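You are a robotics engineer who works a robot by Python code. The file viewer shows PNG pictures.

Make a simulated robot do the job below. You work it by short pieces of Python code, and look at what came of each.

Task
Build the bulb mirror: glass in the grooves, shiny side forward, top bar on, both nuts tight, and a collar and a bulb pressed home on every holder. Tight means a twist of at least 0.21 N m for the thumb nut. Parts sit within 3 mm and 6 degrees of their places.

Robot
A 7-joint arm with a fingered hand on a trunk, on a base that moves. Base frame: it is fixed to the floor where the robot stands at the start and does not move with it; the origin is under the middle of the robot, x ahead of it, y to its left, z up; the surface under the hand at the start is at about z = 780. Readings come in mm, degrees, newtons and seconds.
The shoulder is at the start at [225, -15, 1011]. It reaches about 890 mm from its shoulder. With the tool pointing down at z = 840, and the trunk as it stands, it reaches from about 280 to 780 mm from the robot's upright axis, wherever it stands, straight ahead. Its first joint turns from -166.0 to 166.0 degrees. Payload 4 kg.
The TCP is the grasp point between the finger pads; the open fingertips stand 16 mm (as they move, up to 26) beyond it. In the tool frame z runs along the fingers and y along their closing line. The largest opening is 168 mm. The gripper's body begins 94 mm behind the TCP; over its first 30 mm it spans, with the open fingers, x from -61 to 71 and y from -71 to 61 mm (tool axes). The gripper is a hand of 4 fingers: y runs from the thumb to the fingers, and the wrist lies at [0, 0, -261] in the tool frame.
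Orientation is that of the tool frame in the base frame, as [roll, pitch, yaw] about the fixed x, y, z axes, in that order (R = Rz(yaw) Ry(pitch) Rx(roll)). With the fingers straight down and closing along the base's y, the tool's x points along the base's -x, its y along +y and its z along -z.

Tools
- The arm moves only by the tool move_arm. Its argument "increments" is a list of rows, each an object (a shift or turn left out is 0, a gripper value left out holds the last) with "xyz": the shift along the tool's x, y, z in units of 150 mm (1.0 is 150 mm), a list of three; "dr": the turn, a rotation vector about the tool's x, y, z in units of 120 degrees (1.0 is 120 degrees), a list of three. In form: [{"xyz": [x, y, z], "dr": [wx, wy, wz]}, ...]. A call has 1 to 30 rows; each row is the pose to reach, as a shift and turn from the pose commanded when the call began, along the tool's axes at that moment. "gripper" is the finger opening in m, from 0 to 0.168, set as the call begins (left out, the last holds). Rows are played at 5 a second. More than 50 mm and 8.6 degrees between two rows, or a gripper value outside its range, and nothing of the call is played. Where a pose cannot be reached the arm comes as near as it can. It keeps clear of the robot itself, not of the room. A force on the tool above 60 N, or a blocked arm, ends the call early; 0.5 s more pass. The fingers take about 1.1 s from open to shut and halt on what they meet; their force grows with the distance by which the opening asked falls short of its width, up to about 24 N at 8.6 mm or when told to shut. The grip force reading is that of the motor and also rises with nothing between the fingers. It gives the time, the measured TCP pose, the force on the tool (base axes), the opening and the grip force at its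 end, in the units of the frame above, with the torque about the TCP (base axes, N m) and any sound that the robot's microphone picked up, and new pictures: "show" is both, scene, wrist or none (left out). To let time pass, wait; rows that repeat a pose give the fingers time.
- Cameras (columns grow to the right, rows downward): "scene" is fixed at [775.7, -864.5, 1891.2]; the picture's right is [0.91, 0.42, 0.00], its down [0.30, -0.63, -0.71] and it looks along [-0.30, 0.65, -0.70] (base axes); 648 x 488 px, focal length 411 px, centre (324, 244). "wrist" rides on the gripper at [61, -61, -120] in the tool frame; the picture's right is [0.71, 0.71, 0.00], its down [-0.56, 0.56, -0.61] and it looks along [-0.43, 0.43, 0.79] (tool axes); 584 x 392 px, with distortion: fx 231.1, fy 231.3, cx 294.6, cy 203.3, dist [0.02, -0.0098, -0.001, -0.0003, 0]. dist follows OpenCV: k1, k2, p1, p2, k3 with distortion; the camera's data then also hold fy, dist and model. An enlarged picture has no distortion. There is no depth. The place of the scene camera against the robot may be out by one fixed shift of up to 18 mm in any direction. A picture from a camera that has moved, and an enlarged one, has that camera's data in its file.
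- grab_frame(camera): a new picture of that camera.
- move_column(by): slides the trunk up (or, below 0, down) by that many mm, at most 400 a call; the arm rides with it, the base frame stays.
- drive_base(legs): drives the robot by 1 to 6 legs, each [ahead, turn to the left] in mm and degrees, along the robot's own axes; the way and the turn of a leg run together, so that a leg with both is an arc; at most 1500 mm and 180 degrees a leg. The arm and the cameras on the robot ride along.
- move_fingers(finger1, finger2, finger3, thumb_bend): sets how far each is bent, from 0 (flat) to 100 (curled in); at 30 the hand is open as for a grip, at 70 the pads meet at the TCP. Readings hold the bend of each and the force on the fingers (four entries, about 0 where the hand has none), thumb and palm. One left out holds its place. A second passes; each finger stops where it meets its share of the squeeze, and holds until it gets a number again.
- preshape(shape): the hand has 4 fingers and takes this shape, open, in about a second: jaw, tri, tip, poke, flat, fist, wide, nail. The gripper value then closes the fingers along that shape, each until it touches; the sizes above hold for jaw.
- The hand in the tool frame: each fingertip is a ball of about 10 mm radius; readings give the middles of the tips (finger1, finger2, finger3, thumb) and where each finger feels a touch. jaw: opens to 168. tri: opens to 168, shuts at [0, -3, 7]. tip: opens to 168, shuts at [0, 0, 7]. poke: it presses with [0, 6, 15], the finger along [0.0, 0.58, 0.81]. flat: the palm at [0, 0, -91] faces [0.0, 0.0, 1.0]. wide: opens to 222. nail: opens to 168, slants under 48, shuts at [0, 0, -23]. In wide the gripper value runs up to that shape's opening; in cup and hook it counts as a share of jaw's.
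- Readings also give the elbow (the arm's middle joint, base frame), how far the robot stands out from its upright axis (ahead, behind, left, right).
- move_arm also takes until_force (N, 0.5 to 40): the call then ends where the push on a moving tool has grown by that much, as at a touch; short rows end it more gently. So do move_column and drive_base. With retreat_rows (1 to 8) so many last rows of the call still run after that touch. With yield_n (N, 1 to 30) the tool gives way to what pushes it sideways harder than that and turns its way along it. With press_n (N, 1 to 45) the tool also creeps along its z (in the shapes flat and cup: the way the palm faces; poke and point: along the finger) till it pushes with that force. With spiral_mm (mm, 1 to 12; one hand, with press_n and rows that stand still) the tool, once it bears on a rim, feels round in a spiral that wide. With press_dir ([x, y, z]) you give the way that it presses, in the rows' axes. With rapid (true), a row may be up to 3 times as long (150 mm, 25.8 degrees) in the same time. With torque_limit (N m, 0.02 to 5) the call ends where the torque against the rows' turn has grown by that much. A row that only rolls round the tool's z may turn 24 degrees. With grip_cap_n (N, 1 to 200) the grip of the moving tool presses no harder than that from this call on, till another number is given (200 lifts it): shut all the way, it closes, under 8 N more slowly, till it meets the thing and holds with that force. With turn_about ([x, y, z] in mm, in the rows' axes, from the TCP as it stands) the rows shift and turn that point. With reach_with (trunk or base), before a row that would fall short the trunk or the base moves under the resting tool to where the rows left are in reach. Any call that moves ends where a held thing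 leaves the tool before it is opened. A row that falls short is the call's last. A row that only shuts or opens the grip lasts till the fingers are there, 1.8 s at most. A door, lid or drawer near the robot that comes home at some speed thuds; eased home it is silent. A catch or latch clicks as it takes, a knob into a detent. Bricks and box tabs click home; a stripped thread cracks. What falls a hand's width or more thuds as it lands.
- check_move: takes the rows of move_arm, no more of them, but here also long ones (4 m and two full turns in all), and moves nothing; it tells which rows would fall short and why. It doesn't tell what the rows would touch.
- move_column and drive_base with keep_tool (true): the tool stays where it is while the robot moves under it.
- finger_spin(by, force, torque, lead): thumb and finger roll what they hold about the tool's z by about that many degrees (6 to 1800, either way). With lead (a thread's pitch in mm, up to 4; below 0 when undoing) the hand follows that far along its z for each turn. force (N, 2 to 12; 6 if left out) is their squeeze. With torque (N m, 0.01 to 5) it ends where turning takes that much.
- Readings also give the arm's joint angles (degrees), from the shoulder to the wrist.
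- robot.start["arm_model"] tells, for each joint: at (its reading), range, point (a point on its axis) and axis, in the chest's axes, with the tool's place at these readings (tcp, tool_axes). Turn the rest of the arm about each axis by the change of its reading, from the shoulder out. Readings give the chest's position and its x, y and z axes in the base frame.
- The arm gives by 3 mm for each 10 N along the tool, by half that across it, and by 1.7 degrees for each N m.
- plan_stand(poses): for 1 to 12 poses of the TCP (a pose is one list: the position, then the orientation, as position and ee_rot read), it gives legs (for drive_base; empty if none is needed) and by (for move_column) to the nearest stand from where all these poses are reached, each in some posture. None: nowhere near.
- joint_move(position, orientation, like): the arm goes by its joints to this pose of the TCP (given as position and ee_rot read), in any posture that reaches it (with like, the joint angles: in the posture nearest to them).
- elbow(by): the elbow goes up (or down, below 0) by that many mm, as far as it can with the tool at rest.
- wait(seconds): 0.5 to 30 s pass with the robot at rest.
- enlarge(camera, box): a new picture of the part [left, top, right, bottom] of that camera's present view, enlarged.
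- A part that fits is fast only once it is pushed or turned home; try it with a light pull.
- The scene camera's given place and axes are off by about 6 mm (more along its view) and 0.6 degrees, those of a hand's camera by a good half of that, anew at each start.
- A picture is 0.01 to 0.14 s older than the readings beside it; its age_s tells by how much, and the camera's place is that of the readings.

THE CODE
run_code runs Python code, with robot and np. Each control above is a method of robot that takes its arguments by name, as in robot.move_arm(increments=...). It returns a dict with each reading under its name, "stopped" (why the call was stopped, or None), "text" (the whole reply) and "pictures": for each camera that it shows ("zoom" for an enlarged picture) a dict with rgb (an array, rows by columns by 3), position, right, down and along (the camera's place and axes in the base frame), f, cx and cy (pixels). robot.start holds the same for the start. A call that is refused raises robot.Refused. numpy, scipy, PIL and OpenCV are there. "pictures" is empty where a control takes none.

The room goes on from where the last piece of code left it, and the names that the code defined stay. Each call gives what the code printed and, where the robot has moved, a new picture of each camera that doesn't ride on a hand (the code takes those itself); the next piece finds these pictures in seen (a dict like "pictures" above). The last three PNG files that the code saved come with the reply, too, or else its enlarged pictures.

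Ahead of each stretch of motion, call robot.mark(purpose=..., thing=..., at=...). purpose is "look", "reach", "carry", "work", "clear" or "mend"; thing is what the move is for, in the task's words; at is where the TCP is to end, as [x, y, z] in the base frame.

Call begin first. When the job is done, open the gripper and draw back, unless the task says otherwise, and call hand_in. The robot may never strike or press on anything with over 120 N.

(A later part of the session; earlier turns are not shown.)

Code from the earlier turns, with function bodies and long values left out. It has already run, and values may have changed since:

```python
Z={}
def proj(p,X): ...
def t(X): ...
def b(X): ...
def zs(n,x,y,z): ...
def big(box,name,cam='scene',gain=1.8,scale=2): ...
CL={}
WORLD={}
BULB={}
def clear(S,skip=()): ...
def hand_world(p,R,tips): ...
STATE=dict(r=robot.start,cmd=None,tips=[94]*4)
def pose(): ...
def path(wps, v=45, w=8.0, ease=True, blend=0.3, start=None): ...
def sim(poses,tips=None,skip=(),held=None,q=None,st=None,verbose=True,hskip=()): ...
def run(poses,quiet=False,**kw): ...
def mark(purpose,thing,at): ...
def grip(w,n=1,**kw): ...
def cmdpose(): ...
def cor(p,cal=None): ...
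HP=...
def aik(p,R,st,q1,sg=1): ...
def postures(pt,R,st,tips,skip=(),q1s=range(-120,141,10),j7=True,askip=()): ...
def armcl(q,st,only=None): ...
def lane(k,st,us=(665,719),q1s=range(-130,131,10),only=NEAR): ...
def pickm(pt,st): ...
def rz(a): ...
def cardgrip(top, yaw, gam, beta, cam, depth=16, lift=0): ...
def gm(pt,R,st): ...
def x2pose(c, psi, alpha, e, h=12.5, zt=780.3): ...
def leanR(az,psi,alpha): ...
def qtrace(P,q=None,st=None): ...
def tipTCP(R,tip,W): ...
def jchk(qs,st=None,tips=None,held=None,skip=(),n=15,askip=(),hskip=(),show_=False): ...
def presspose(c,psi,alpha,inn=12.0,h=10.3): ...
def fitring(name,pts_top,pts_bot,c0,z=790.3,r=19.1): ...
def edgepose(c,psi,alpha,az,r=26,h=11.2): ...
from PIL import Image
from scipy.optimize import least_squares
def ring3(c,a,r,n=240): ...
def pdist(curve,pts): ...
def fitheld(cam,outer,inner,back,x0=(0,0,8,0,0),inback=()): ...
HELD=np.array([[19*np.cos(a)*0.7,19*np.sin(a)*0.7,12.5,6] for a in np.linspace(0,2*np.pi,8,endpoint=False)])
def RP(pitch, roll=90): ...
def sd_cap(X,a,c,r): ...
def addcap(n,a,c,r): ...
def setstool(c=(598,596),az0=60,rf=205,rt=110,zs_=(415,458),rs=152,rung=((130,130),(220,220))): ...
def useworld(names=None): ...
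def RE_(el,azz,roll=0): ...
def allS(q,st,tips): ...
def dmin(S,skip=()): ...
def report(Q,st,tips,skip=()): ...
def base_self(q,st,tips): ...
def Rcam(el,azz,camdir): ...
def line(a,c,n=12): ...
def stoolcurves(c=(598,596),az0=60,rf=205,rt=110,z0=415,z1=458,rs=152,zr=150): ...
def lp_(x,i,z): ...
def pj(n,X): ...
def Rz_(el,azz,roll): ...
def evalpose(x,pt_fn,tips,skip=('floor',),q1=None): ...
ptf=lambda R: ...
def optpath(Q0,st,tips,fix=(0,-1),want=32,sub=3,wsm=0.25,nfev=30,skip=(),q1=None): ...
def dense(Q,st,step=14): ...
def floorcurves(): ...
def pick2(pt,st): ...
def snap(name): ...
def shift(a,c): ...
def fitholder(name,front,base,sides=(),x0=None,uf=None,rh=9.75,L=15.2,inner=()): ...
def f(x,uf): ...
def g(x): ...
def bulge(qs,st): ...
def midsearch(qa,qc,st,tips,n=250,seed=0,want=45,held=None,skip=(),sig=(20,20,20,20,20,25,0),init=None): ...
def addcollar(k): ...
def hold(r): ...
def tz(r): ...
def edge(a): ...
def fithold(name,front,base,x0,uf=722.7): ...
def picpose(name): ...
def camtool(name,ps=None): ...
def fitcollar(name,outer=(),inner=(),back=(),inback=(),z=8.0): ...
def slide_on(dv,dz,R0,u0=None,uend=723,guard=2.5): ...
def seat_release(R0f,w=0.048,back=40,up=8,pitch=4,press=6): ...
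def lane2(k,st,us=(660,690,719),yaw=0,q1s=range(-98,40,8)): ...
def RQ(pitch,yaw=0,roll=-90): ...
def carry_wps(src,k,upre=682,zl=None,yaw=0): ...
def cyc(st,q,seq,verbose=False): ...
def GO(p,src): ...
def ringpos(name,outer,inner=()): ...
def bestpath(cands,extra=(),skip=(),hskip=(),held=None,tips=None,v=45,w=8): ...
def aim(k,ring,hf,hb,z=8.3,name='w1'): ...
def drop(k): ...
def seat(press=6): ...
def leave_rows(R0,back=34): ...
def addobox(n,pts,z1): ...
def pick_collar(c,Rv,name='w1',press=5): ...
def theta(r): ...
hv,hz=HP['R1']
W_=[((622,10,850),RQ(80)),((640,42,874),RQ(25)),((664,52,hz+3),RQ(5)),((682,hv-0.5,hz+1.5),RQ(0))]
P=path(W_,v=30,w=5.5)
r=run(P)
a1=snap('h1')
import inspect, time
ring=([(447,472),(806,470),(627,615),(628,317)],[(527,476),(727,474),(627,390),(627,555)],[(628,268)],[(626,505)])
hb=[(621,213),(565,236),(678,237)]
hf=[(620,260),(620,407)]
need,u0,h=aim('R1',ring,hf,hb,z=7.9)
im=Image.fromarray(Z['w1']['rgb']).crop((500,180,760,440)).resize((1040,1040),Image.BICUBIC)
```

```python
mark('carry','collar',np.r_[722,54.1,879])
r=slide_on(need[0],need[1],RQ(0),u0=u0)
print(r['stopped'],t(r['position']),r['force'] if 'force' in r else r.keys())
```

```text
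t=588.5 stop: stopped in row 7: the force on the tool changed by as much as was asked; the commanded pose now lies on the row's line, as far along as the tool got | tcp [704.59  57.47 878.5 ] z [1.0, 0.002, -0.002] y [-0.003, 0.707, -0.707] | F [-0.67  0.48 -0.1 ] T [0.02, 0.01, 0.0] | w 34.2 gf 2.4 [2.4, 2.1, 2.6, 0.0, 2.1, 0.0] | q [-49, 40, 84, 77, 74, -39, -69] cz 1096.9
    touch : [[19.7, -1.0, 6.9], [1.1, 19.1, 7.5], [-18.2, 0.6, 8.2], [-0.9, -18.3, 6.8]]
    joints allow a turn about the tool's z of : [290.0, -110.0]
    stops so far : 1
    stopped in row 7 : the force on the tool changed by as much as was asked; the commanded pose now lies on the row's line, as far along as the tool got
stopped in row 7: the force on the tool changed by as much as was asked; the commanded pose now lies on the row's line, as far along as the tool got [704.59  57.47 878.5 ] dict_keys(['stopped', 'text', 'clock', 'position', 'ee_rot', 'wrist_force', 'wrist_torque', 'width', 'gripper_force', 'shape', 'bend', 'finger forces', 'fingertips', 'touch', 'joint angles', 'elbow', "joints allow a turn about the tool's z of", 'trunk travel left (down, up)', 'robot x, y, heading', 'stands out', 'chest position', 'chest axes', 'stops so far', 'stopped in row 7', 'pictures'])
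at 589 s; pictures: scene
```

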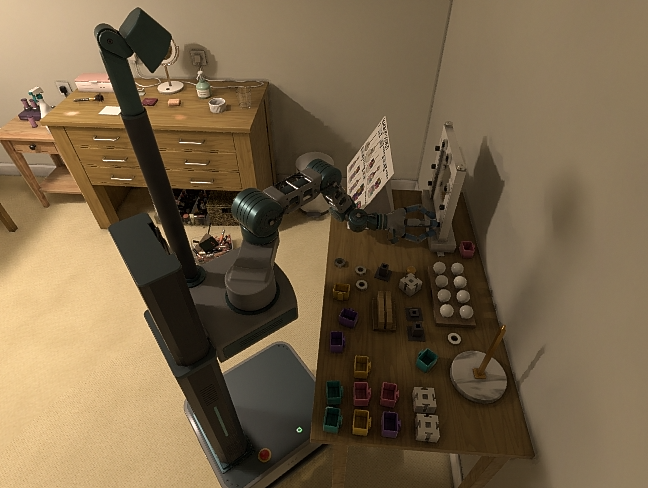

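```python
big([255,115,335,235],'w1',cam='wrist');print(t(picpose('w1')[0]),t(cmdpose()[0]),STATE['r']['wrist_force'])
```

```text
[705.06  55.72 879.91] [704.59  57.47 878.5 ] [-0.8, 0.2, -0.1]
at 589 s; pictures: w1.png
```

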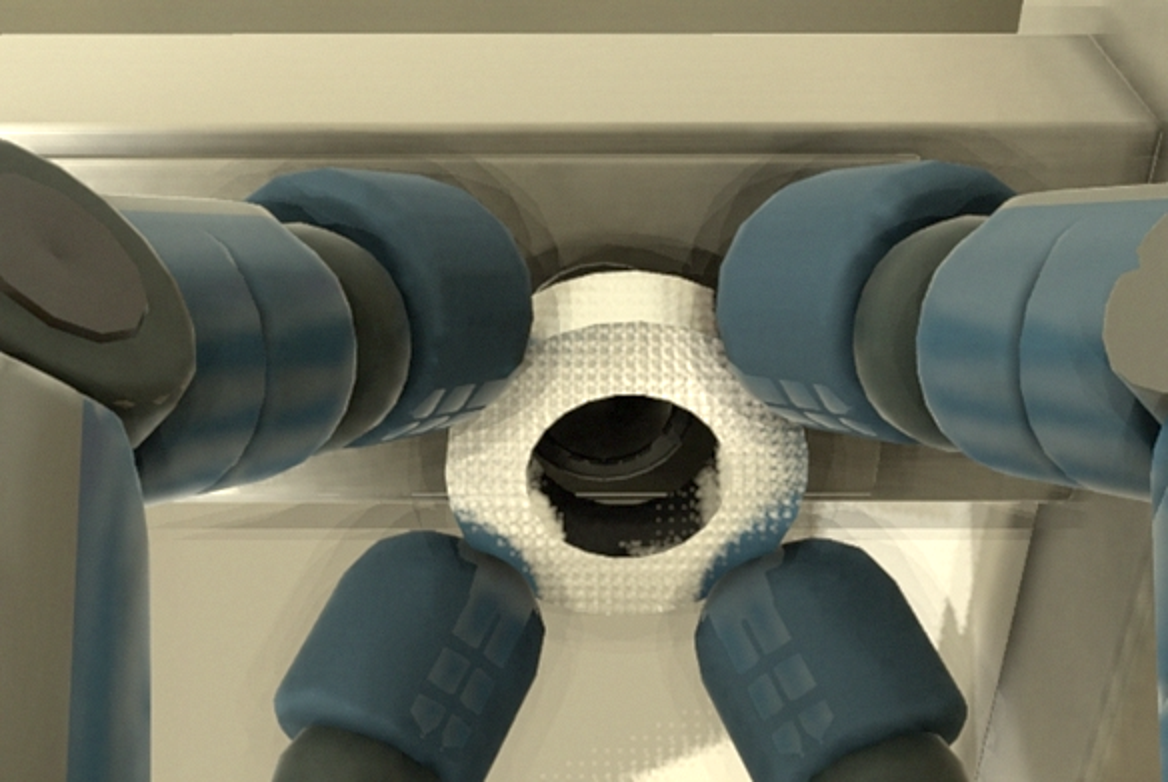

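```python
a=Z['w1']['rgb'].astype(float)
im=Image.fromarray((255*np.clip(a/255*2.5,0,1)**0.7).astype(np.uint8)).crop((500,240,760,580)).resize((780,1020),Image.BICUBIC);im.save('c.png')
```

```text
at 589 s; pictures: c.png
```

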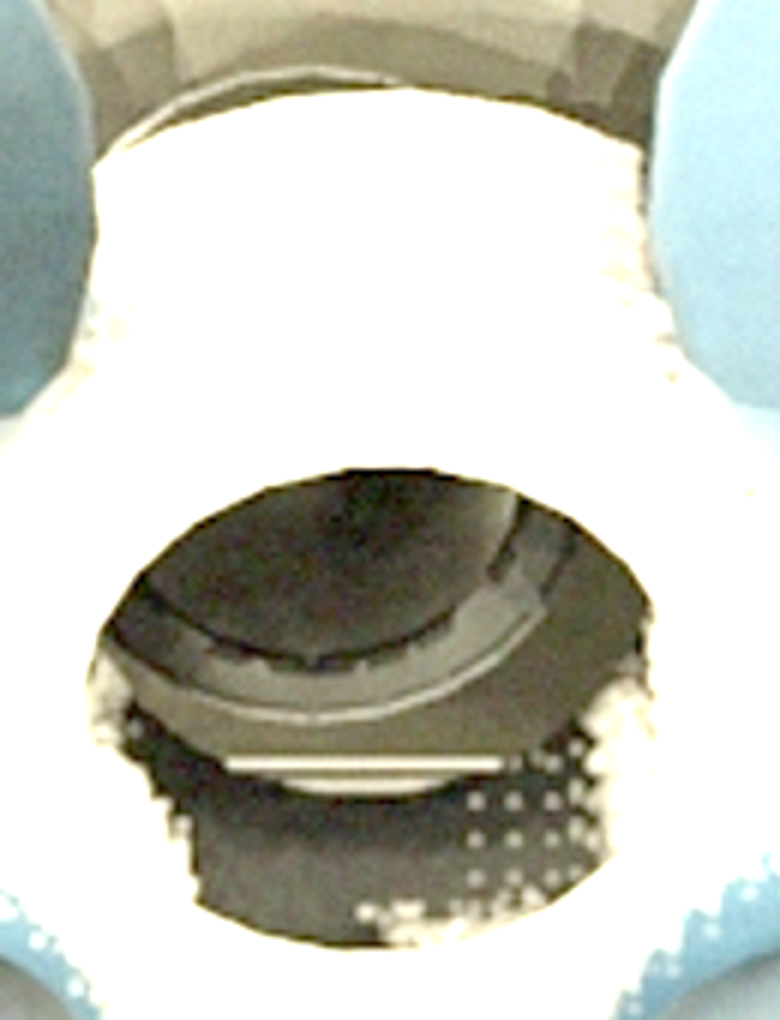

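```python
ring=([(445,474),(808,470),(627,613),(628,322)],[(528,478),(720,474),(625,396),(625,556)],[(630,270)],[(622,505)])
hf=[(600,479.7),(650,466.7),(676.7,446.7),(560,471.7)];hb=[(603,262),(550,281.7)]
need,u0,h=aim('R1',ring,hf,hb,z=7.4)
print(fithold('w1',hf,[],HP['R1']),fithold('w1',[],hb,HP['R1']))
print(fitcollar('w1',*ring,z=7.4))
```

```text
collar [1.78 0.15 7.4 ] 0.961 5.6 holder [ 52.27 880.74] 5.0 tcp [705.06  55.72 879.91] need [-2.32  2.24]
(array([ 52.58, 880.77]), array([ 0.3,  1.1, -1. , -0.7])) (array([ 51.65, 880.25]), array([0., 0.]))
(array([1.78, 0.15, 7.4 ]), np.float64(0.960928704365195), array([-3.3, -5.6,  2. ,  1.9,  3.3,  5.6,  4.8,  2.2, -3.1,  0. ]))
at 589 s; pictures: none, as the robot has not moved
```

```python
p0=t(cmdpose()[0]);R0=cmdpose()[1]
tg=p0+np.array([0,-2.3,2.1])
P=[(b(p0+[-1.5,-1.0,1.0]),R0),(b(tg+[-2,0,0]),R0)]+[(b(tg+[du,0,0]),R0) for du in (-0.5,2,5,8,11,14,17)]
r=run(P,until_force=2.5)
```

```text
t=591.1 stop: stopped in row 9: the force on the tool changed by as much as was asked; the commanded pose now lies on the row's line, as far along as the tool got | tcp [718.52  53.81 881.9 ] z [1.0, 0.002, -0.002] y [-0.003, 0.707, -0.707] | F [-0.79 -1.19  0.2 ] T [-0.03, -0.01, 0.01] | w 34.2 gf 2.6 [2.2, 2.2, 2.5, 0.0, 2.5, 0.0] | q [-49, 42, 83, 76, 71, -40, -73] cz 1091.5
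    touch : [[19.5, -0.7, 8.2], [0.9, 19.2, 8.3], [-18.4, 1.2, 7.4], [-1.3, -18.6, 7.1]]
    joints allow a turn about the tool's z of : [290.0, -110.0]
    stops so far : 1
    stopped in row 9 : the force on the tool changed by as much as was asked; the commanded pose now lies on the row's line, as far along as the tool got
at 591 s; pictures: scene
```

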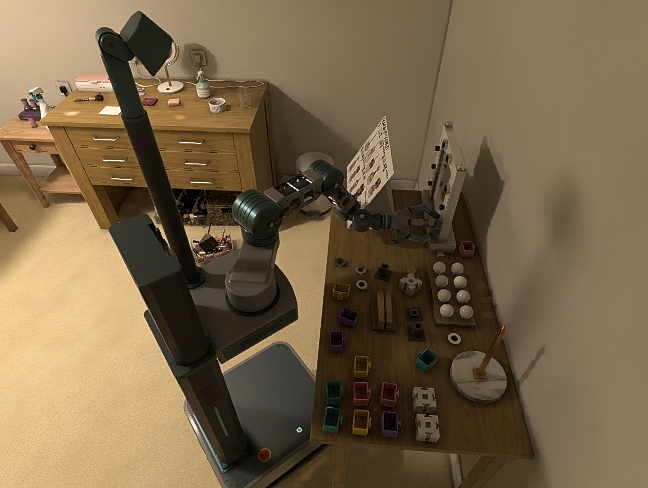

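```python
r=seat();big([255,115,335,235],'w1',cam='wrist')
```

```text
t=592.0 stop: None | tcp [718.87  53.88 882.1 ] z [1.0, -0.001, -0.001] y [-0.001, 0.707, -0.707] | F [-6.56 -1.93  0.8 ] T [0.03, -0.06, -0.06] | w 34.1 gf 3.2 [2.4, 2.5, 3.4, 0.0, 6.7, 0.0] | q [-49, 42, 83, 76, 71, -40, -73] cz 1091.5
    mean force : [-4.03, -3.7, 0.06]
    touch : [[20.1, -0.6, 6.6], [0.2, 19.5, 8.0], [-20.6, -0.2, 10.0], [0.0, -22.6, 12.6]]
    joints allow a turn about the tool's z of : [290.0, -110.0]
    stops so far : 1
at 592 s; pictures: scene, w1.png
```

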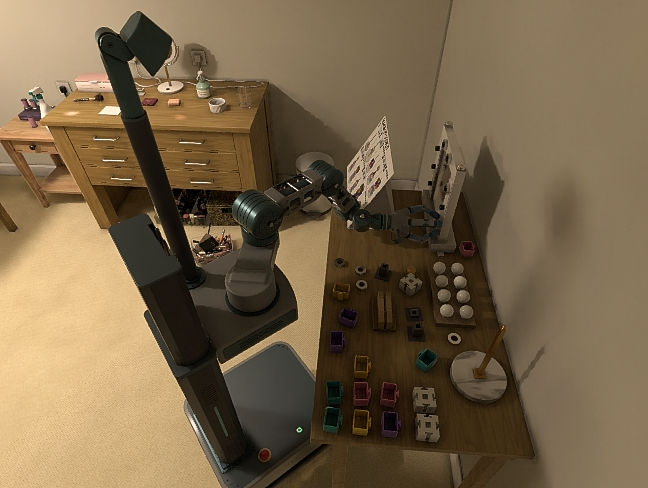

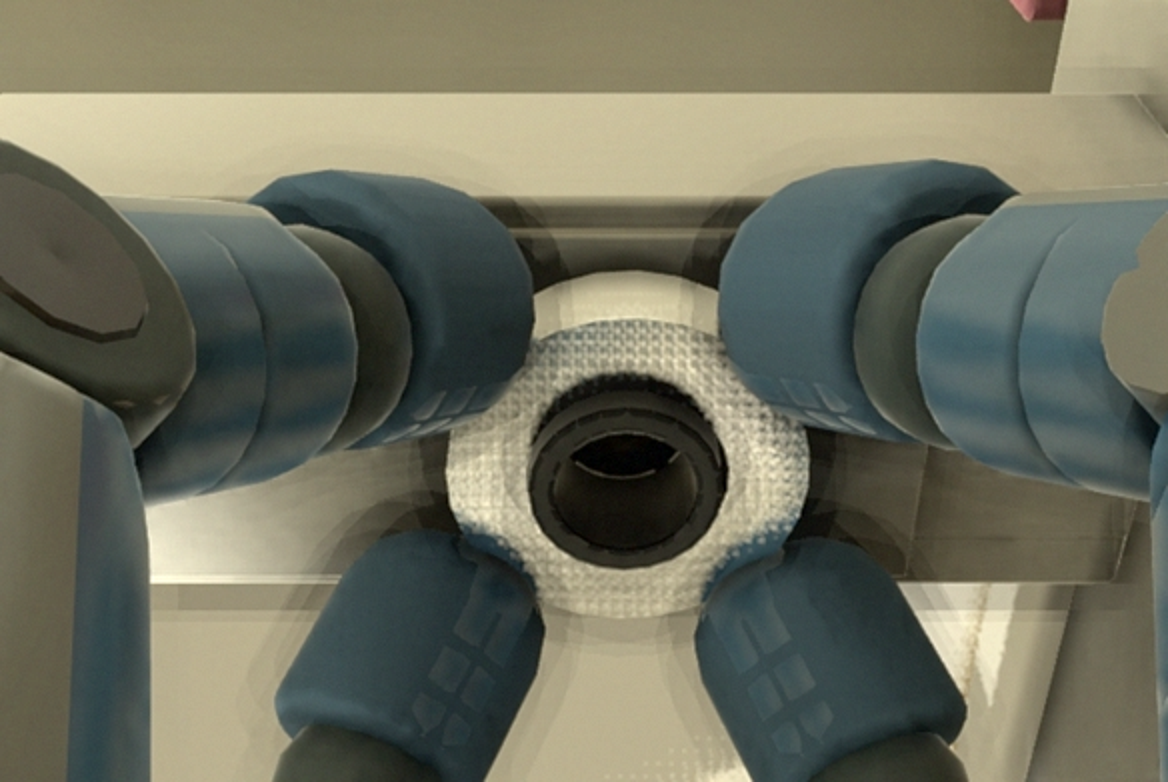

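```python
addcollar('R1')
print(CL if 'CL' in globals() else None)
print([k for k in WORLD])
for yaw in range(-90,91,15):
    Rv=RQ(90,yaw)
    out=[]
    for z in (798,):
        c=clear(hand_world(b(np.array([742.7,-362,z])),Rv,[34]*4),('c5','table'))
        out.append(c[:3])
    print(yaw,out)
```

```text
{'y1': array([ 395.6 , -213.04,  820.  ]), 'p1': array([ 420.79, -314.3 ,  820.  ]), 'p2': array([ 389.06, -402.8 ,  820.  ]), 'y2': array([ 462.5 , -479.02,  820.  ]), 't1': array([ 388.42, -560.07,  820.  ]), 't2': array([ 387.84, -632.69,  820.  ]), 'k1': array([ 460.52, -558.87,  820.  ]), 'y3': array([ 459.82, -633.32,  820.  ]), 'k2': array([ 535.68, -556.24,  820.  ]), 'p3': array([ 535.59, -632.56,  820.  ]), 't3': array([ 649.22, -447.78,  820.  ]), 'hub1': array([ 627.37, -565.53,  820.  ]), 'hub2': array([ 627.27, -638.2 ,  820.  ]), 'hub3': array([ 621.89, -168.47,  820.  ]), 'sp1': array([ 634.37, -276.7 ,  780.  ]), 'sp2': array([ 633.8 , -349.31,  780.  ]), 'sp3': array([ 536.89, -108.3 ,  780.  ]), 'pink': array([840.04,  11.54, 820.  ]), 'ball': array([637.94, -95.61, 788.  ]), 'pole': array([ 797.72, -480.95,  797.  ]), 'marL': array([ 715.99, -486.91,  795.  ]), 'marR': array([ 869.99, -489.15,  795.  ]), 'c1': array([383.48, -68.48, 790.06]), 'c2': array([ 457.58, -100.64,  790.06]), 'c3': array([ 462.01, -166.54,  790.06]), 'c4': array([ 564.84, -481.25,  790.06]), 'c5': array([ 740.63, -361.7 ,  790.06]), 'c6': array([ 739.95, -608.04,  790.06]), 'c7': array([ 832.96, -609.76,  790.06]), 'nut1': array([ 481.13, -417.41,  791.53]), 'nut2': array([846.54, 248.19, 793.  ]), 'c8': array([847.4 , 324.72, 790.06])}
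['table', 'wall', 'card', 'fbase', 'postR', 'postL', 'studR', 'studL', 'hR1', 'hR2', 'hR3', 'hL1', 'hL2', 'hL3', 'rack', 'rack2', 'tray', 'b00', 'b10', 'b01', 'b11', 'b02', 'b12', 'b03', 'b13', 'y1', 'p1', 'p2', 'y2', 't1', 't2', 'k1', 'y3', 'k2', 'p3', 't3', 'pink', 'hub1', 'hub2', 'hub3', 'sp1', 'sp2', 'sp3', 'sp1b', 'sp2b', 'sp3b', 'ball', 'marble', 'pole', 'c1', 'c2', 'c3', 'c5', 'gusR', 'gusL', 'cbase', 'glass', 'bar', 'hT1', 'hT2', 'nutR', 'nutL', 'tabL', 'tabR', 'kT2', 'kT1', 'kR3', 'kR1']
-90 [[(3.8, 'b13', 13), (4.7, 'marble', 25), (9.9, 'tray', 15)]]
-75 [[(-3.8, 'b13', 13), (4.5, 'tray', 16), (12.3, 'marble', 25)]]
-60 [[(0.6, 'tray', 16), (0.7, 'b13', 13), (9.4, 'marble', 35)]]
-45 [[(-4.0, 'b03', 13), (-0.7, 'tray', 16), (3.0, 'marble', 35)]]
-30 [[(-9.3, 'b03', 13), (0.5, 'marble', 35), (0.6, 'tray', 16)]]
-15 [[(-1.4, 'b03', 13), (1.0, 'marble', 35), (4.5, 'tray', 16)]]
0 [[(3.8, 'b13', 23), (4.7, 'marble', 35), (9.9, 'tray', 25)]]
15 [[(-3.8, 'b13', 23), (4.5, 'tray', 26), (7.1, 'pole', 43)]]
30 [[(0.6, 'tray', 26), (0.7, 'b13', 23), (8.4, 'pole', 43)]]
45 [[(-4.0, 'b03', 23), (-0.7, 'tray', 26), (3.0, 'marble', 5)]]
60 [[(-9.3, 'b03', 23), (0.5, 'marble', 5), (0.6, 'tray', 26)]]
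75 [[(-1.4, 'b03', 23), (1.0, 'marble', 5), (4.5, 'tray', 26)]]
90 [[(3.8, 'b13', 33), (4.7, 'marble', 5), (9.9, 'tray', 35)]]
at 592 s; pictures: none, as the robot has not moved
```

```python
HB=np.array([[0,0,7,20.],[0,0,28,9.],[0,0,38,7.]])
p0=t(pose()[0]);bp=BULB['b13']
c=[]
for u1,v1,z1,p1 in [(u1,v1,z1,p1) for u1 in (670,690) for v1 in (-10,-50) for z1 in (920,950) for p1 in (25,40)]:
    for u2,v2,z2,p2 in ((740,-200,930,75),(730,-180,950,70),(760,-240,920,80)):
        c.append([((685,p0[1],p0[2]),RQ(0)),((u1,v1,z1),RQ(p1)),((u2,v2,z2),RQ(p2)),((bp[0],bp[1],868),RQ(90))])
STATE['tips']=[35]*4
P,sc=bestpath(c,extra=[((bp[0],bp[1],829),RQ(90))],hskip=('kR1','hR1','postR','glass'))
```

```text
14.4 15 (13, 53, (22.7, 'b13', 27, 14), (12.9, 'card', 20, 0), [14, 29, 54, 68, 0, 57, -137])
14.3 15 (13, 53, (22.7, 'b13', 27, 14), (12.9, 'card', 20, 0), [14, 28, 54, 69, 0, 57, -137])
14.3 15 (13, 53, (22.7, 'b13', 27, 14), (12.9, 'card', 20, 0), [14, 29, 54, 68, 0, 57, -137])
at 592 s; pictures: none, as the robot has not moved
```

```python
mark('clear','collar',np.r_[685,p0[1],p0[2]])
lv=leave_rows(RQ(0))[:3]
W_=[((685,p0[1],p0[2]),RQ(0)),((680,-30,935),RQ(32)),((740,-200,930),RQ(75)),((bp[0],bp[1],866),RQ(90))]
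P=path(W_,start=lv[-1]);s=sim(lv+P,hskip=('kR1','hR1','postR','glass'))
Q,e=qtrace(lv+P);print(np.round(Q[::2]).astype(int))
```

```text
sim rows 18 err 0.0002 margin 9 arm (7.6, 'card', 17, 0) hand (19.8, 'fbase', 4, 0) held  q [15, 26, 50, 69, 0, 61, -136]
[[ -49   42   83   76   71  -40  -73]
 [ -49   43   83   77   72  -40  -72]
 [ -54   45   82   80   75  -39  -68]
 [ -52   48   60  105   60  -38  -76]
 [ -41   44   36  121   37  -28  -96]
 [ -27   42   21  124   19   -9 -114]
 [ -14   41   19  116    7   14 -125]
 [  -3   37   25  100    2   38 -131]
 [   9   31   41   81    0   53 -135]
 [  15   26   50   69    0   61 -136]]
at 592 s; pictures: none, as the robot has not moved
```

```python
mark('clear','collar',np.r_[685,p0[1],p0[2]])
r=run(lv+P[:1],gripper=0.052,quiet=True)
mark('reach','bulb',np.r_[bp[:2],829])
r=run(P[1:])
big([220,90,380,250],'w1',cam='wrist');print(t(picpose('w1')[0]))
```

```text
t=597.1 stop: None | tcp [ 784.3  -283.69  863.5 ] z [0.004, 0.001, -1.0] y [-0.71, 0.705, -0.002] | F [ 0.74 -0.29  0.3 ] T [-0.0, -0.03, 0.02] | w 53.2 gf 0.0 [0.0, 0.1, 0.1, 0.0, 0.0, 0.1] | q [16, 26, 50, 69, 0, 61, -136] cz 1092.2
    joints allow a turn about the tool's z of : [310.0, -40.0]
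    stops so far : 1
[ 784.36 -284.02  864.73]
at 597 s; pictures: scene, w1.png
```

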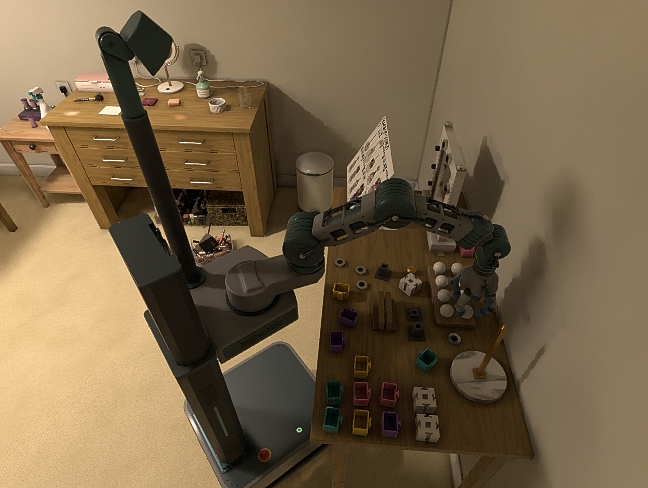

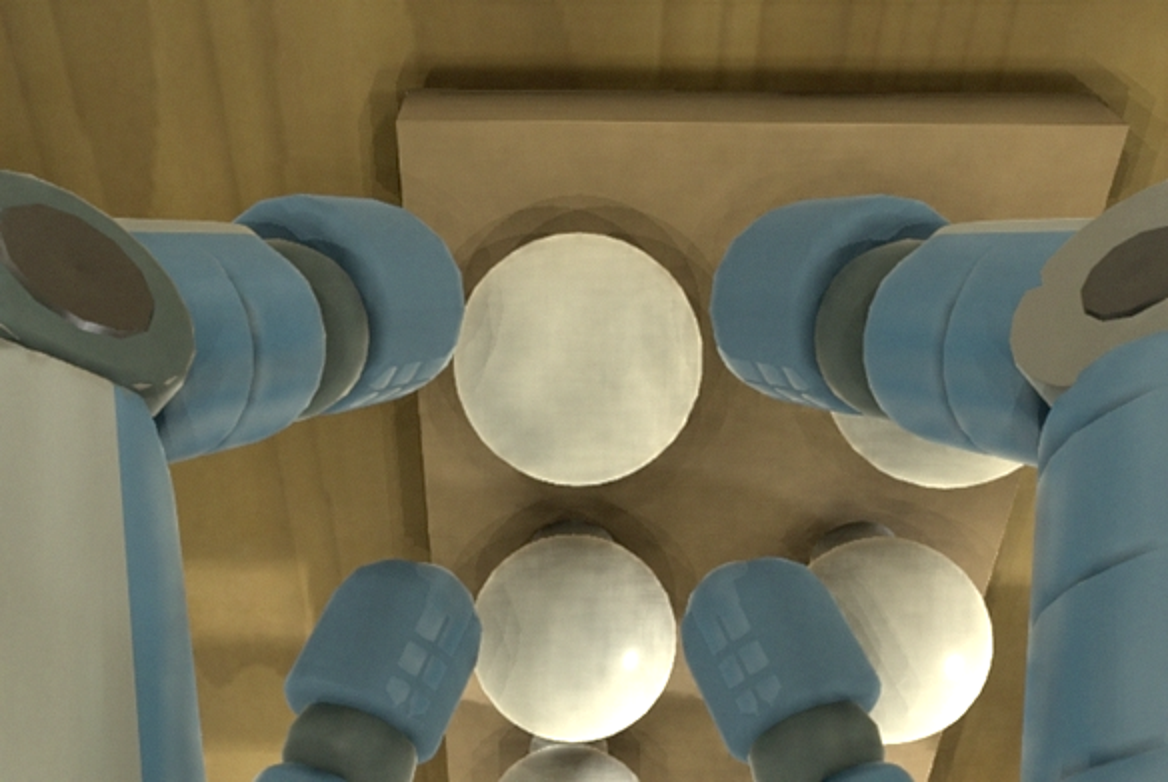

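```python
from scipy.ndimage import map_coordinates, gaussian_filter
def outline(name,cx,cy,r0,angs=range(0,360,6),span=18):
    a=Z[name]['rgb'].astype(float);g=gaussian_filter(a,(1.2,1.2,0));pts=[]
    for an in angs:
        d=np.array([np.cos(np.radians(an)),np.sin(np.radians(an))]);rr=np.arange(r0-span,r0+span,0.5)
        v=np.stack([map_coordinates(g[...,k],[cy+rr*d[1],cx+rr*d[0]],order=1) for k in range(3)],1)
        gr=-np.gradient(v.sum(1));i=gr.argmax();pts.append((cx+rr[i]*d[0],cy+rr[i]*d[1],gr[i]))
    return np.array(pts)
def cone(cam,pts):
    D=np.array([np.array(cam['right'])*(x-cam['cx'])/cam['f']+np.array(cam['down'])*(y-cam['cy'])/cam['f']+np.array(cam['along']) for x,y in pts[:,:2]]);D/=np.linalg.norm(D,axis=1)[:,None]
    m=D.mean(0);m/=np.linalg.norm(m)
    def f(x):
        a=x[:3]/np.linalg.norm(x[:3]);return np.r_[(np.arccos(np.clip(D@a,-1,1))-x[3])*cam['f'],np.linalg.norm(x[:3])-1]
    s=least_squares(f,np.r_[m,np.arccos(D@m).mean()],loss='cauchy',f_scale=1.0);a=s.x[:3]/np.linalg.norm(s.x[:3])
    return a,s.x[3],s.fun[:-1]
def bulbpos(name,cx,cy,r0,z=822.4,angs=range(0,360,6)):
    pts=outline(name,cx,cy,r0,angs);cam=cor(Z[name]);a,h,res=cone(cam,pts);o=np.array(cam['position'])
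    c1=t(o+a*20/np.sin(h));c2=t(o+a*(z-o[2])/a[2]);print('by size',c1,'by height',c2,'inliers',(np.abs(res)<2).sum(),len(res),'R',round(np.sin(h)*(z-o[2])/a[2],2));return c2
c=bulbpos('w1',578,358,125);bulbpos('w1',575,638,102)
```

```text
by size [ 784.58 -285.38  823.48] by height [ 784.57 -284.8   822.4 ] inliers 58 60 R 20.13
by size [ 784.94 -225.81  823.97] by height [ 784.92 -224.4   822.4 ] inliers 55 60 R 20.19
at 597 s; pictures: none, as the robot has not moved
```

```python
print(STATE['r']['fingertips'])
def down_to(c,name='w1',z=829.4,Rv=None):
    Rv=RQ(90) if Rv is None else Rv
    pp=t(picpose(name)[0]);p0=t(pose()[0]);tx=np.r_[c[:2],z]-pp+p0
    return run(path([(np.r_[tx[:2],tx[2]+14],Rv),(tx,Rv)],v=13,w=8.3),until_force=None) if False else run(path([(np.r_[tx[:2],tx[2]+14],Rv),(tx,Rv)],v=13,w=8.3))
mark('reach','bulb',np.r_[c[:2],829.4])
r=down_to(c)
big([220,90,380,250],'w2',cam='wrist');print(t(picpose('w2')[0]))
```

```text
[[36.7, 0.4, 5.3], [-0.3, 35.1, 6.7], [-36.0, -0.3, 6.5], [0.1, -36.1, 6.8]]
t=598.5 stop: None | tcp [ 784.58 -283.8   829.6 ] z [-0.002, 0.0, -1.0] y [-0.703, 0.711, 0.002] | F [-1.04  0.09 -0.6 ] T [-0.0, -0.01, -0.02] | w 53.2 gf 0.0 [0.0, 0.1, 0.0, 0.0, 0.1, 0.0] | q [14, 27, 54, 68, 0, 58, -136] cz 1089.9
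    joints allow a turn about the tool's z of : [310.0, -40.0]
    stops so far : 1
[ 782.94 -284.43  830.22]
at 599 s; pictures: scene, w2.png
```

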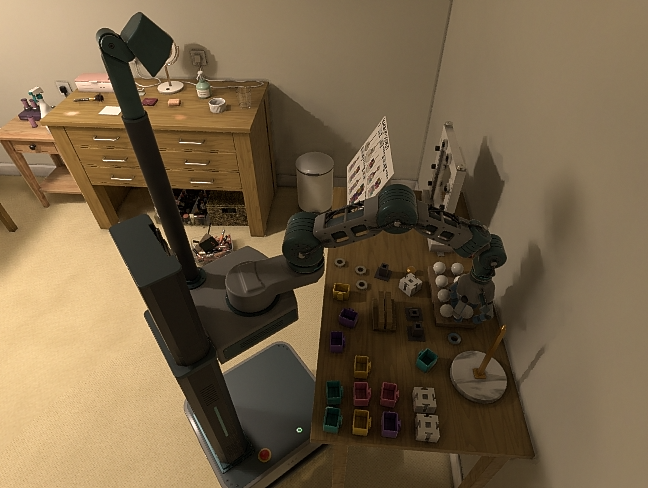

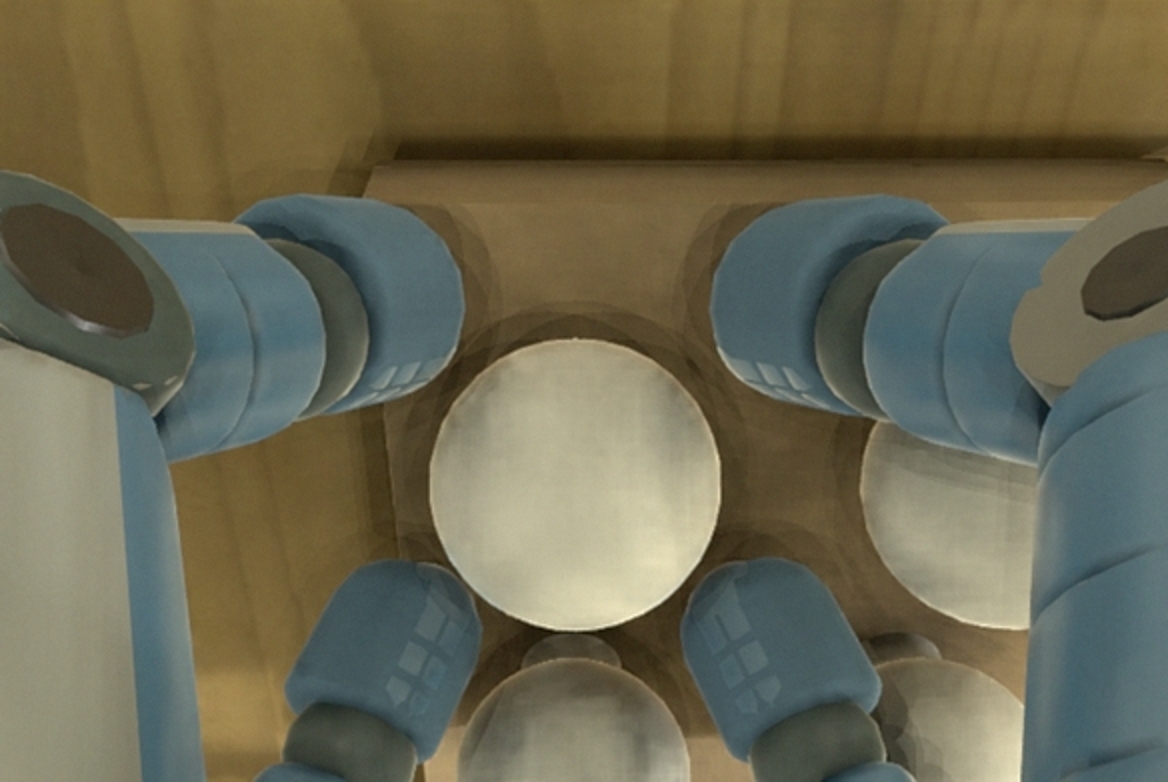

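```python
def bulbtool(name,cx,cy,r0,angs=range(0,360,6),Rb=20.1):
    pts=outline(name,cx,cy,r0,angs);cam=camtool(name);a,h,res=cone(cam,pts);c=np.array(cam['position'])+a*Rb/np.sin(h)
    print('bulb in tool',c,'inliers',(np.abs(res)<2).sum(),len(res));return c
ct=bulbtool('w2',575,484,145);bulbpos('w2',575,484,145)
p_,R_=picpose('w2');print(t(p_+R_@ct)-t(p_))
```

```text
bulb in tool [-0.35 -0.87  7.41] inliers 60 60
by size [ 783.78 -285.21  823.46] by height [ 783.76 -284.48  822.4 ] inliers 60 60 R 20.16
[ 0.83 -0.34 -7.41]
at 599 s; pictures: none, as the robot has not moved
```

```python
r=grip(0.0,n=1,grip_cap_n=7);print(theta(r) if r.get('touch') and all(x is not None for x in r['touch']) else None)
big([220,90,380,250],'w2',cam='wrist');ct=bulbtool('w2',580,484,145)
```

```text
t=599.8 stop: None | tcp [ 784.51 -283.98  829.6 ] z [-0.004, 0.001, -1.0] y [-0.703, 0.711, 0.003] | F [ 1.1  -0.22 -0.2 ] T [-0.0, 0.02, 0.04] | w 36.7 gf 5.1 [3.1, 3.9, 4.0, 0.0, 4.3, 0.0] | q [14, 27, 54, 68, 0, 58, -136] cz 1089.9
    mean force : [0.17, 0.1, 0.08]
    touch : [[19.7, 0.2, 5.9], [-0.1, 20.0, 6.0], [-19.7, -0.4, 5.8], [-0.7, -20.3, 5.9]]
    joints allow a turn about the tool's z of : [310.0, -40.0]
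    stops so far : 1
    fingertips [[27.1, -0.4, 6.9], [0.1, 27.4, 7.6], [-28.6, 0.3, 7.3], [0.3, -27.9, 5.8]]
-7.3
bulb in tool [-0.29  0.63  7.09] inliers 50 60
at 600 s; pictures: scene, w2.png
```

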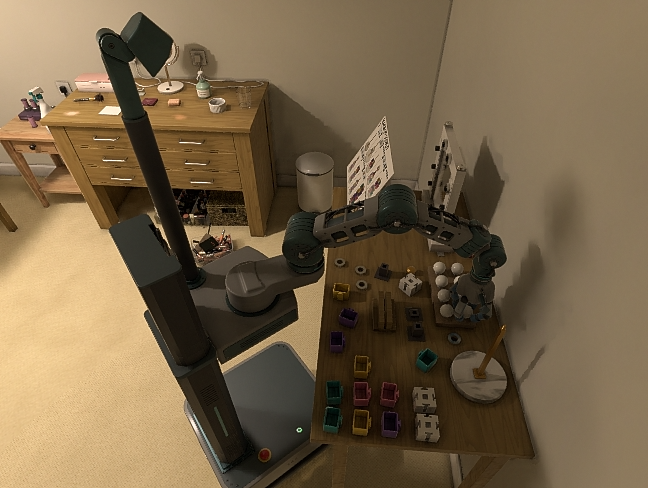

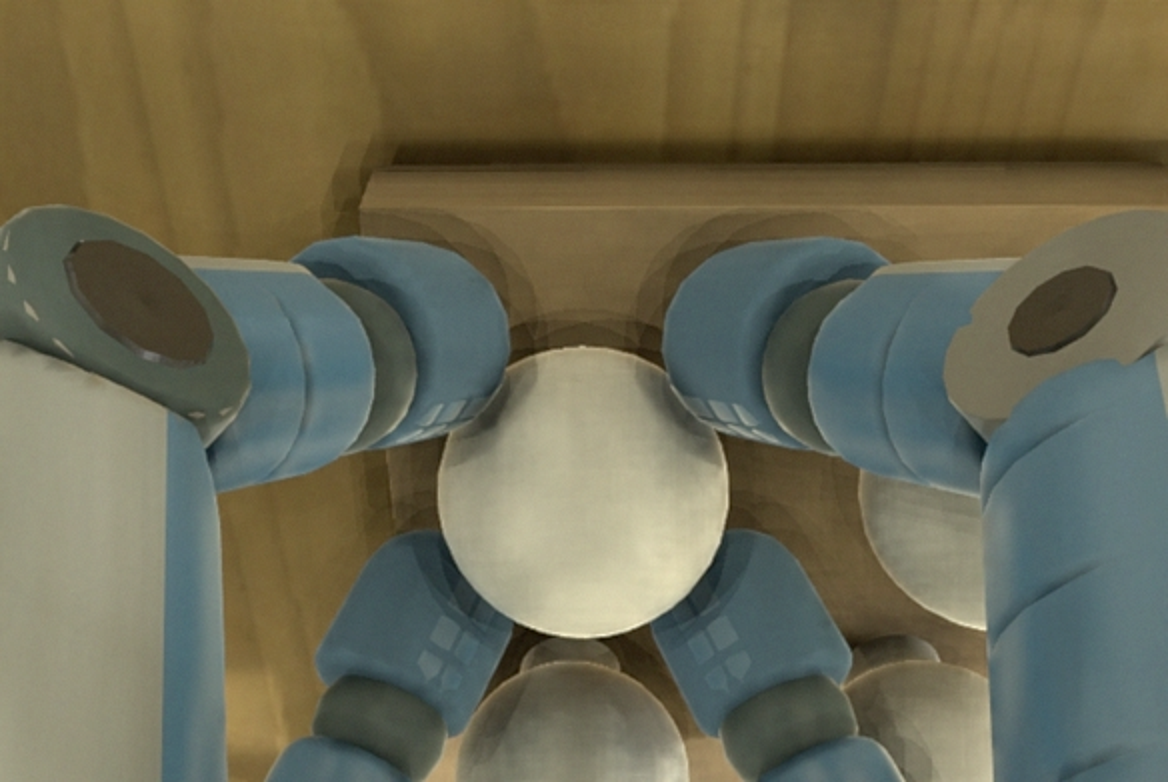

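```python
STATE['tips']=[28]*4;p0=t(pose()[0]);mark('carry','bulb',np.r_[690,HP['T2']])
r=run([(b(p0+[0,0,dz]),RQ(90)) for dz in (4,12,24,38)])
drop('b13')
big([255,115,335,235],'w2',cam='wrist');print(STATE['r']['wrist_force'])
```

```text
t=601.1 stop: None | tcp [ 783.73 -284.86  868.1 ] z [0.005, 0.002, -1.0] y [-0.71, 0.705, -0.002] | F [-0.13 -0.06 -1.  ] T [0.0, 0.0, 0.02] | w 35.7 gf 5.1 [3.9, 4.9, 4.9, 0.1, 5.0, 0.0] | q [15, 27, 49, 69, 0, 61, -137] cz 1089.9
    touch : [[19.7, -0.3, 6.2], [-0.8, 19.9, 6.0], [-19.8, -0.1, 5.5], [0.1, -20.1, 6.2]]
    joints allow a turn about the tool's z of : [310.0, -40.0]
    stops so far : 1
[-0.1, -0.1, -1.0]
at 601 s; pictures: scene, w2.png
```

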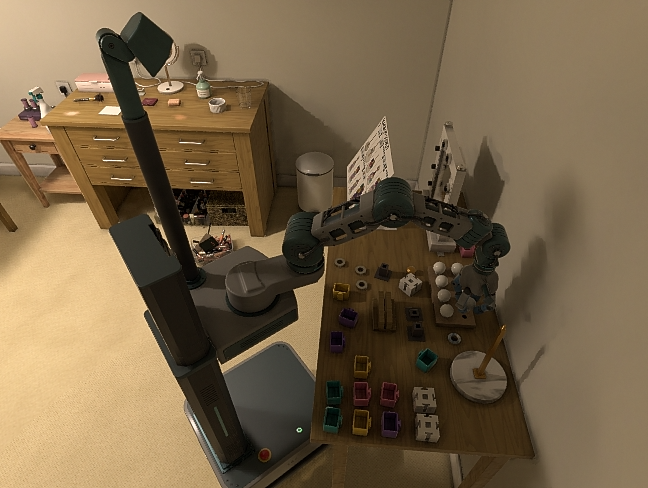

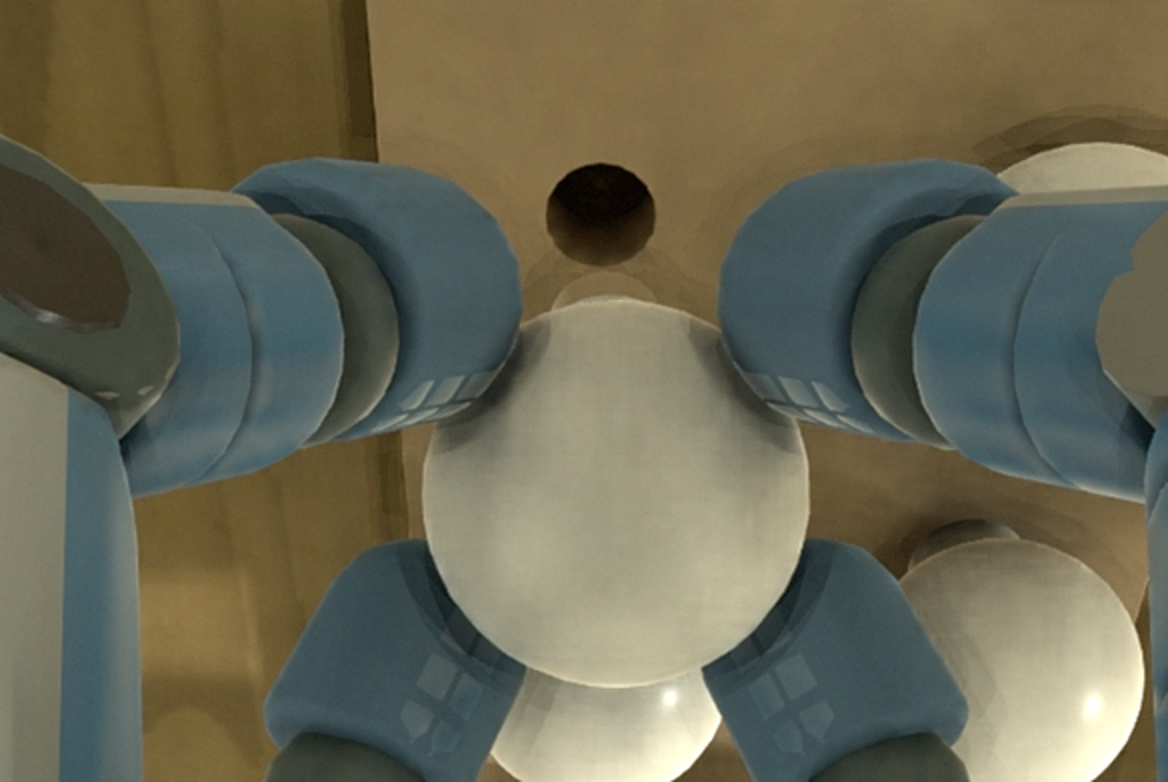

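```python
ct=bulbtool('w2',616,494,193)
big([280,140,310,175],'w3',cam='wrist',gain=2.0)
xy=proj(cor(seen['scene']),pose()[0]);print(xy)
big([int(xy[0])-30,int(xy[1])-20,int(xy[0])+30,int(xy[1])+25],'s1',gain=2.5)
print(zs('w2',601,213,797),zs('w2',546,213,797),zs('w2',656,213,797))
```

```text
bulb in tool [-0.24  0.72  7.11] inliers 46 60
[469.66 302.79]
[ 784.87 -285.73  797.  ] [ 792.41 -285.69  797.  ] [ 777.33 -285.78  797.  ]
at 601 s; pictures: w3.png, s1.png
```

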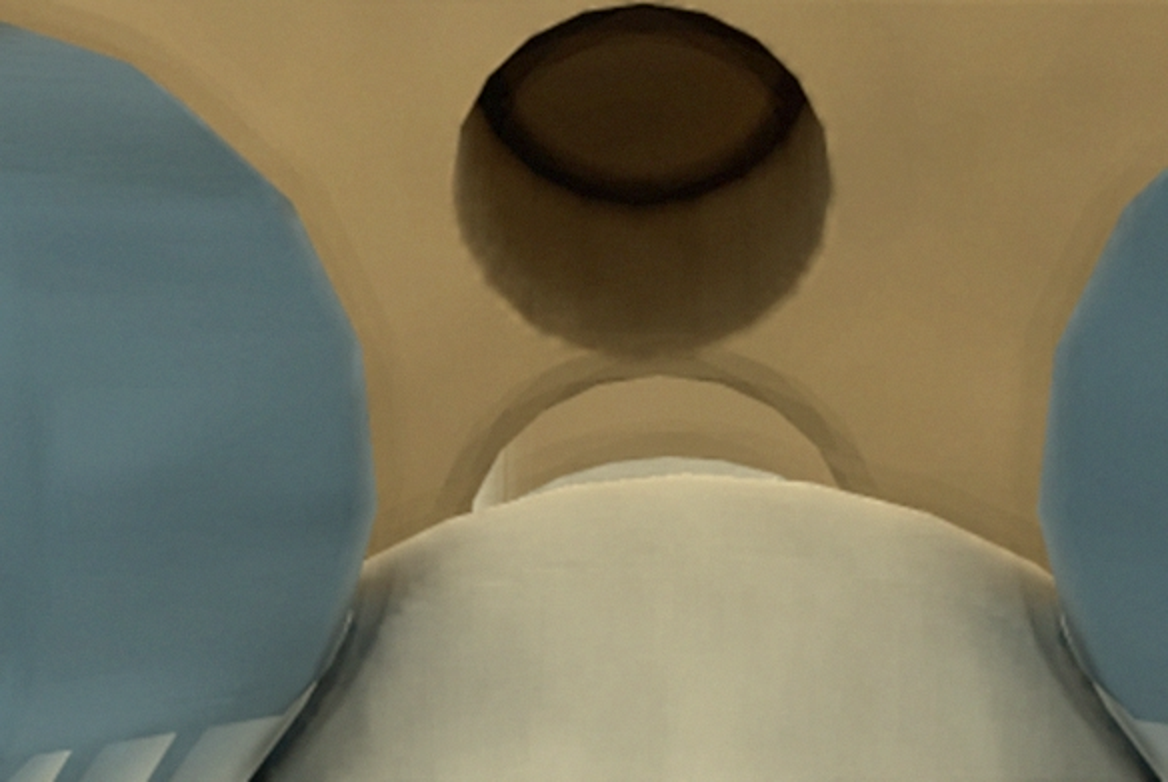

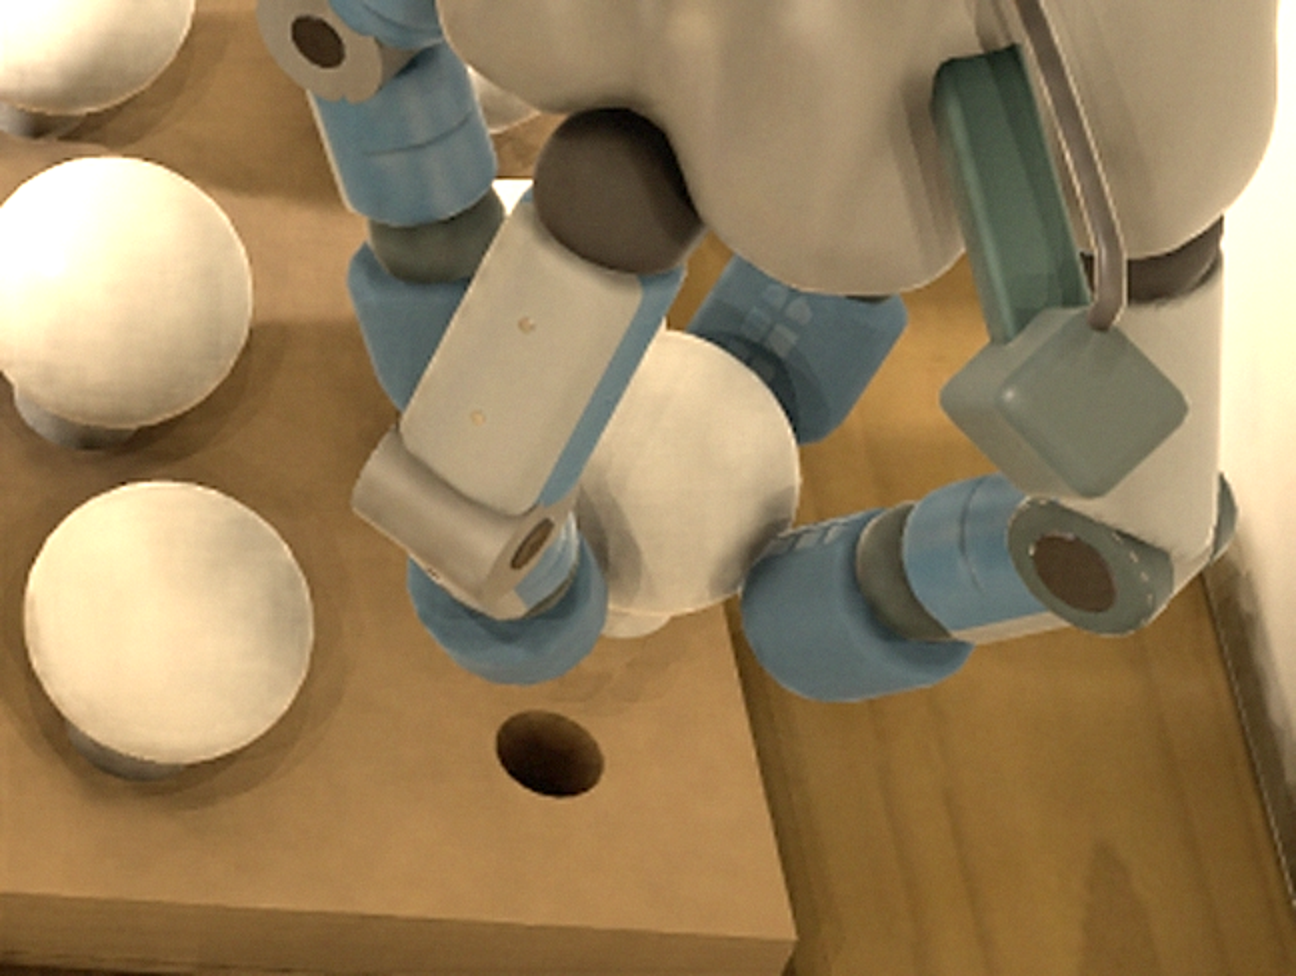

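```python
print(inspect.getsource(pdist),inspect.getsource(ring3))
tipP=[(660,374),(570,397),(505,447),(473,508),(760,399),(815,445),(836,487)];shP=[(678,456),(590,470),(535,490),(770,474)]
cam=camtool('w3')
def f(x):
    a=np.array([x[0],x[1],1.]);a/=np.linalg.norm(a)
    return pdist(proj(cam,ring3(ct+a*x[2],a,x[3])),tipP)+pdist(proj(cam,ring3(ct+a*25.5,a,x[4])),shP)+[(x[4]-9)*10]
s=least_squares(f,[0,0,38,6.5,9],x_scale=[.02,.02,1,.3,.3]);print(s.x,np.round(s.fun,1))
a=np.array([s.x[0],s.x[1],1]);a/=np.linalg.norm(a);print('tip',ct+a*s.x[2])
# tray hole: bottom
print('hole', [zs('w3',*p,797) for p in [(645,3),(645,360),(454,185),(832,185)]])
for z in (787,785,783,781): print(z,zs('w3',645,205,z))
```

```text
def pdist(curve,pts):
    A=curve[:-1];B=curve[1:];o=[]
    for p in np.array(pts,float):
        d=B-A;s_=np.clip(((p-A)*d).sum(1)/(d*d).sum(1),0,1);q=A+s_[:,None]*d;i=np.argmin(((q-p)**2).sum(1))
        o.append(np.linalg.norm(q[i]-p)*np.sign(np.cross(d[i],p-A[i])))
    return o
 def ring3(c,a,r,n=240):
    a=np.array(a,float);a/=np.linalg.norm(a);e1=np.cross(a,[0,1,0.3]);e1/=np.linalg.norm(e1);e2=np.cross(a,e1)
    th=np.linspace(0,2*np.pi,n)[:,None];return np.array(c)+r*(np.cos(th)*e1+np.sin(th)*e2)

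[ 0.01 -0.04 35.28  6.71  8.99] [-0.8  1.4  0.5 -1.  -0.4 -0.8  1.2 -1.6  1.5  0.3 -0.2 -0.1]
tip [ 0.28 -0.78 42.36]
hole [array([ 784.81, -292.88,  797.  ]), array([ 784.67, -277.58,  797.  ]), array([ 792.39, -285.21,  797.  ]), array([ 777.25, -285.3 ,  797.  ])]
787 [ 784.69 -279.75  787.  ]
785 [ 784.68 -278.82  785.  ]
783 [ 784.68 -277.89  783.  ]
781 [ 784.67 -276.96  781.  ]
at 601 s; pictures: none, as the robot has not moved
```

```python
hv,hz=HP['T2'];c=[]
for w1 in [((760,-240,925),RQ(85)),((740,-230,930),RQ(80))]:
  for w2 in [((670,-90,1030),RQ(55)),((680,-110,1050),RQ(55)),((660,-80,1060),RQ(45))]:
    for w3 in [((640,50,1125),RQ(22)),((645,70,1130),RQ(18)),((650,90,1135),RQ(15))]:
      for w4 in [((650,hv-25,1116),RQ(5)),((650,hv-40,1120),RQ(7))]:
        c.append([w1,w2,w3,w4,((657,hv,hz),RQ(0))])
P,sc=bestpath(c,extra=[((675,hv,hz),RQ(0)),((692,hv,hz),RQ(0))],held=HB)
s=sim(P+[(b(np.array([692,hv,hz])),RQ(0))],held=HB,hskip=('hT2','kT2'))
```

```text
8.6 16 (13, 13, (13.7, 'card', 18, 15), (69.1, 'card', 23, 15), [-39, 14, 61, 58, 68, -11, -109])
8.6 16 (13, 13, (13.7, 'card', 18, 15), (69.1, 'card', 23, 15), [-39, 14, 61, 58, 68, -11, -109])
8.6 16 (13, 13, (13.7, 'card', 18, 15), (69.1, 'card', 23, 15), [-39, 14, 61, 58, 68, -11, -109])
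sim rows 17 err 0.0002 margin 13 arm (43.2, 'card', 23, 16) hand (13.7, 'card', 18, 15) held (1.0, 'bar', 2, 16) q [-39, 14, 61, 58, 68, -11, -109]
at 601 s; pictures: none, as the robot has not moved
```

```python
mark('carry','bulb',np.r_[690,hv,hz])
r=run(P)
big([255,115,335,235],'w1',cam='wrist');print(t(picpose('w1')[0]))
```

```text
t=604.9 stop: None | tcp [ 658.87  226.8  1102.1 ] z [1.0, -0.001, -0.002] y [-0.001, 0.706, -0.708] | F [-0.02 -0.32 -0.1 ] T [0.03, 0.02, 0.02] | w 35.6 gf 4.5 [3.7, 6.1, 5.0, 0.0, 5.1, 0.0] | q [-42, 14, 58, 64, 71, -11, -105] cz 1091.5
    touch : [[20.2, 0.3, 5.4], [0.3, 19.9, 6.1], [-19.8, 0.1, 6.1], [0.4, -20.5, 5.9]]
    joints allow a turn about the tool's z of : [300.0, -70.0]
    stops so far : 1
[ 658.12  225.5  1102.73]
at 605 s; pictures: scene, w1.png
```

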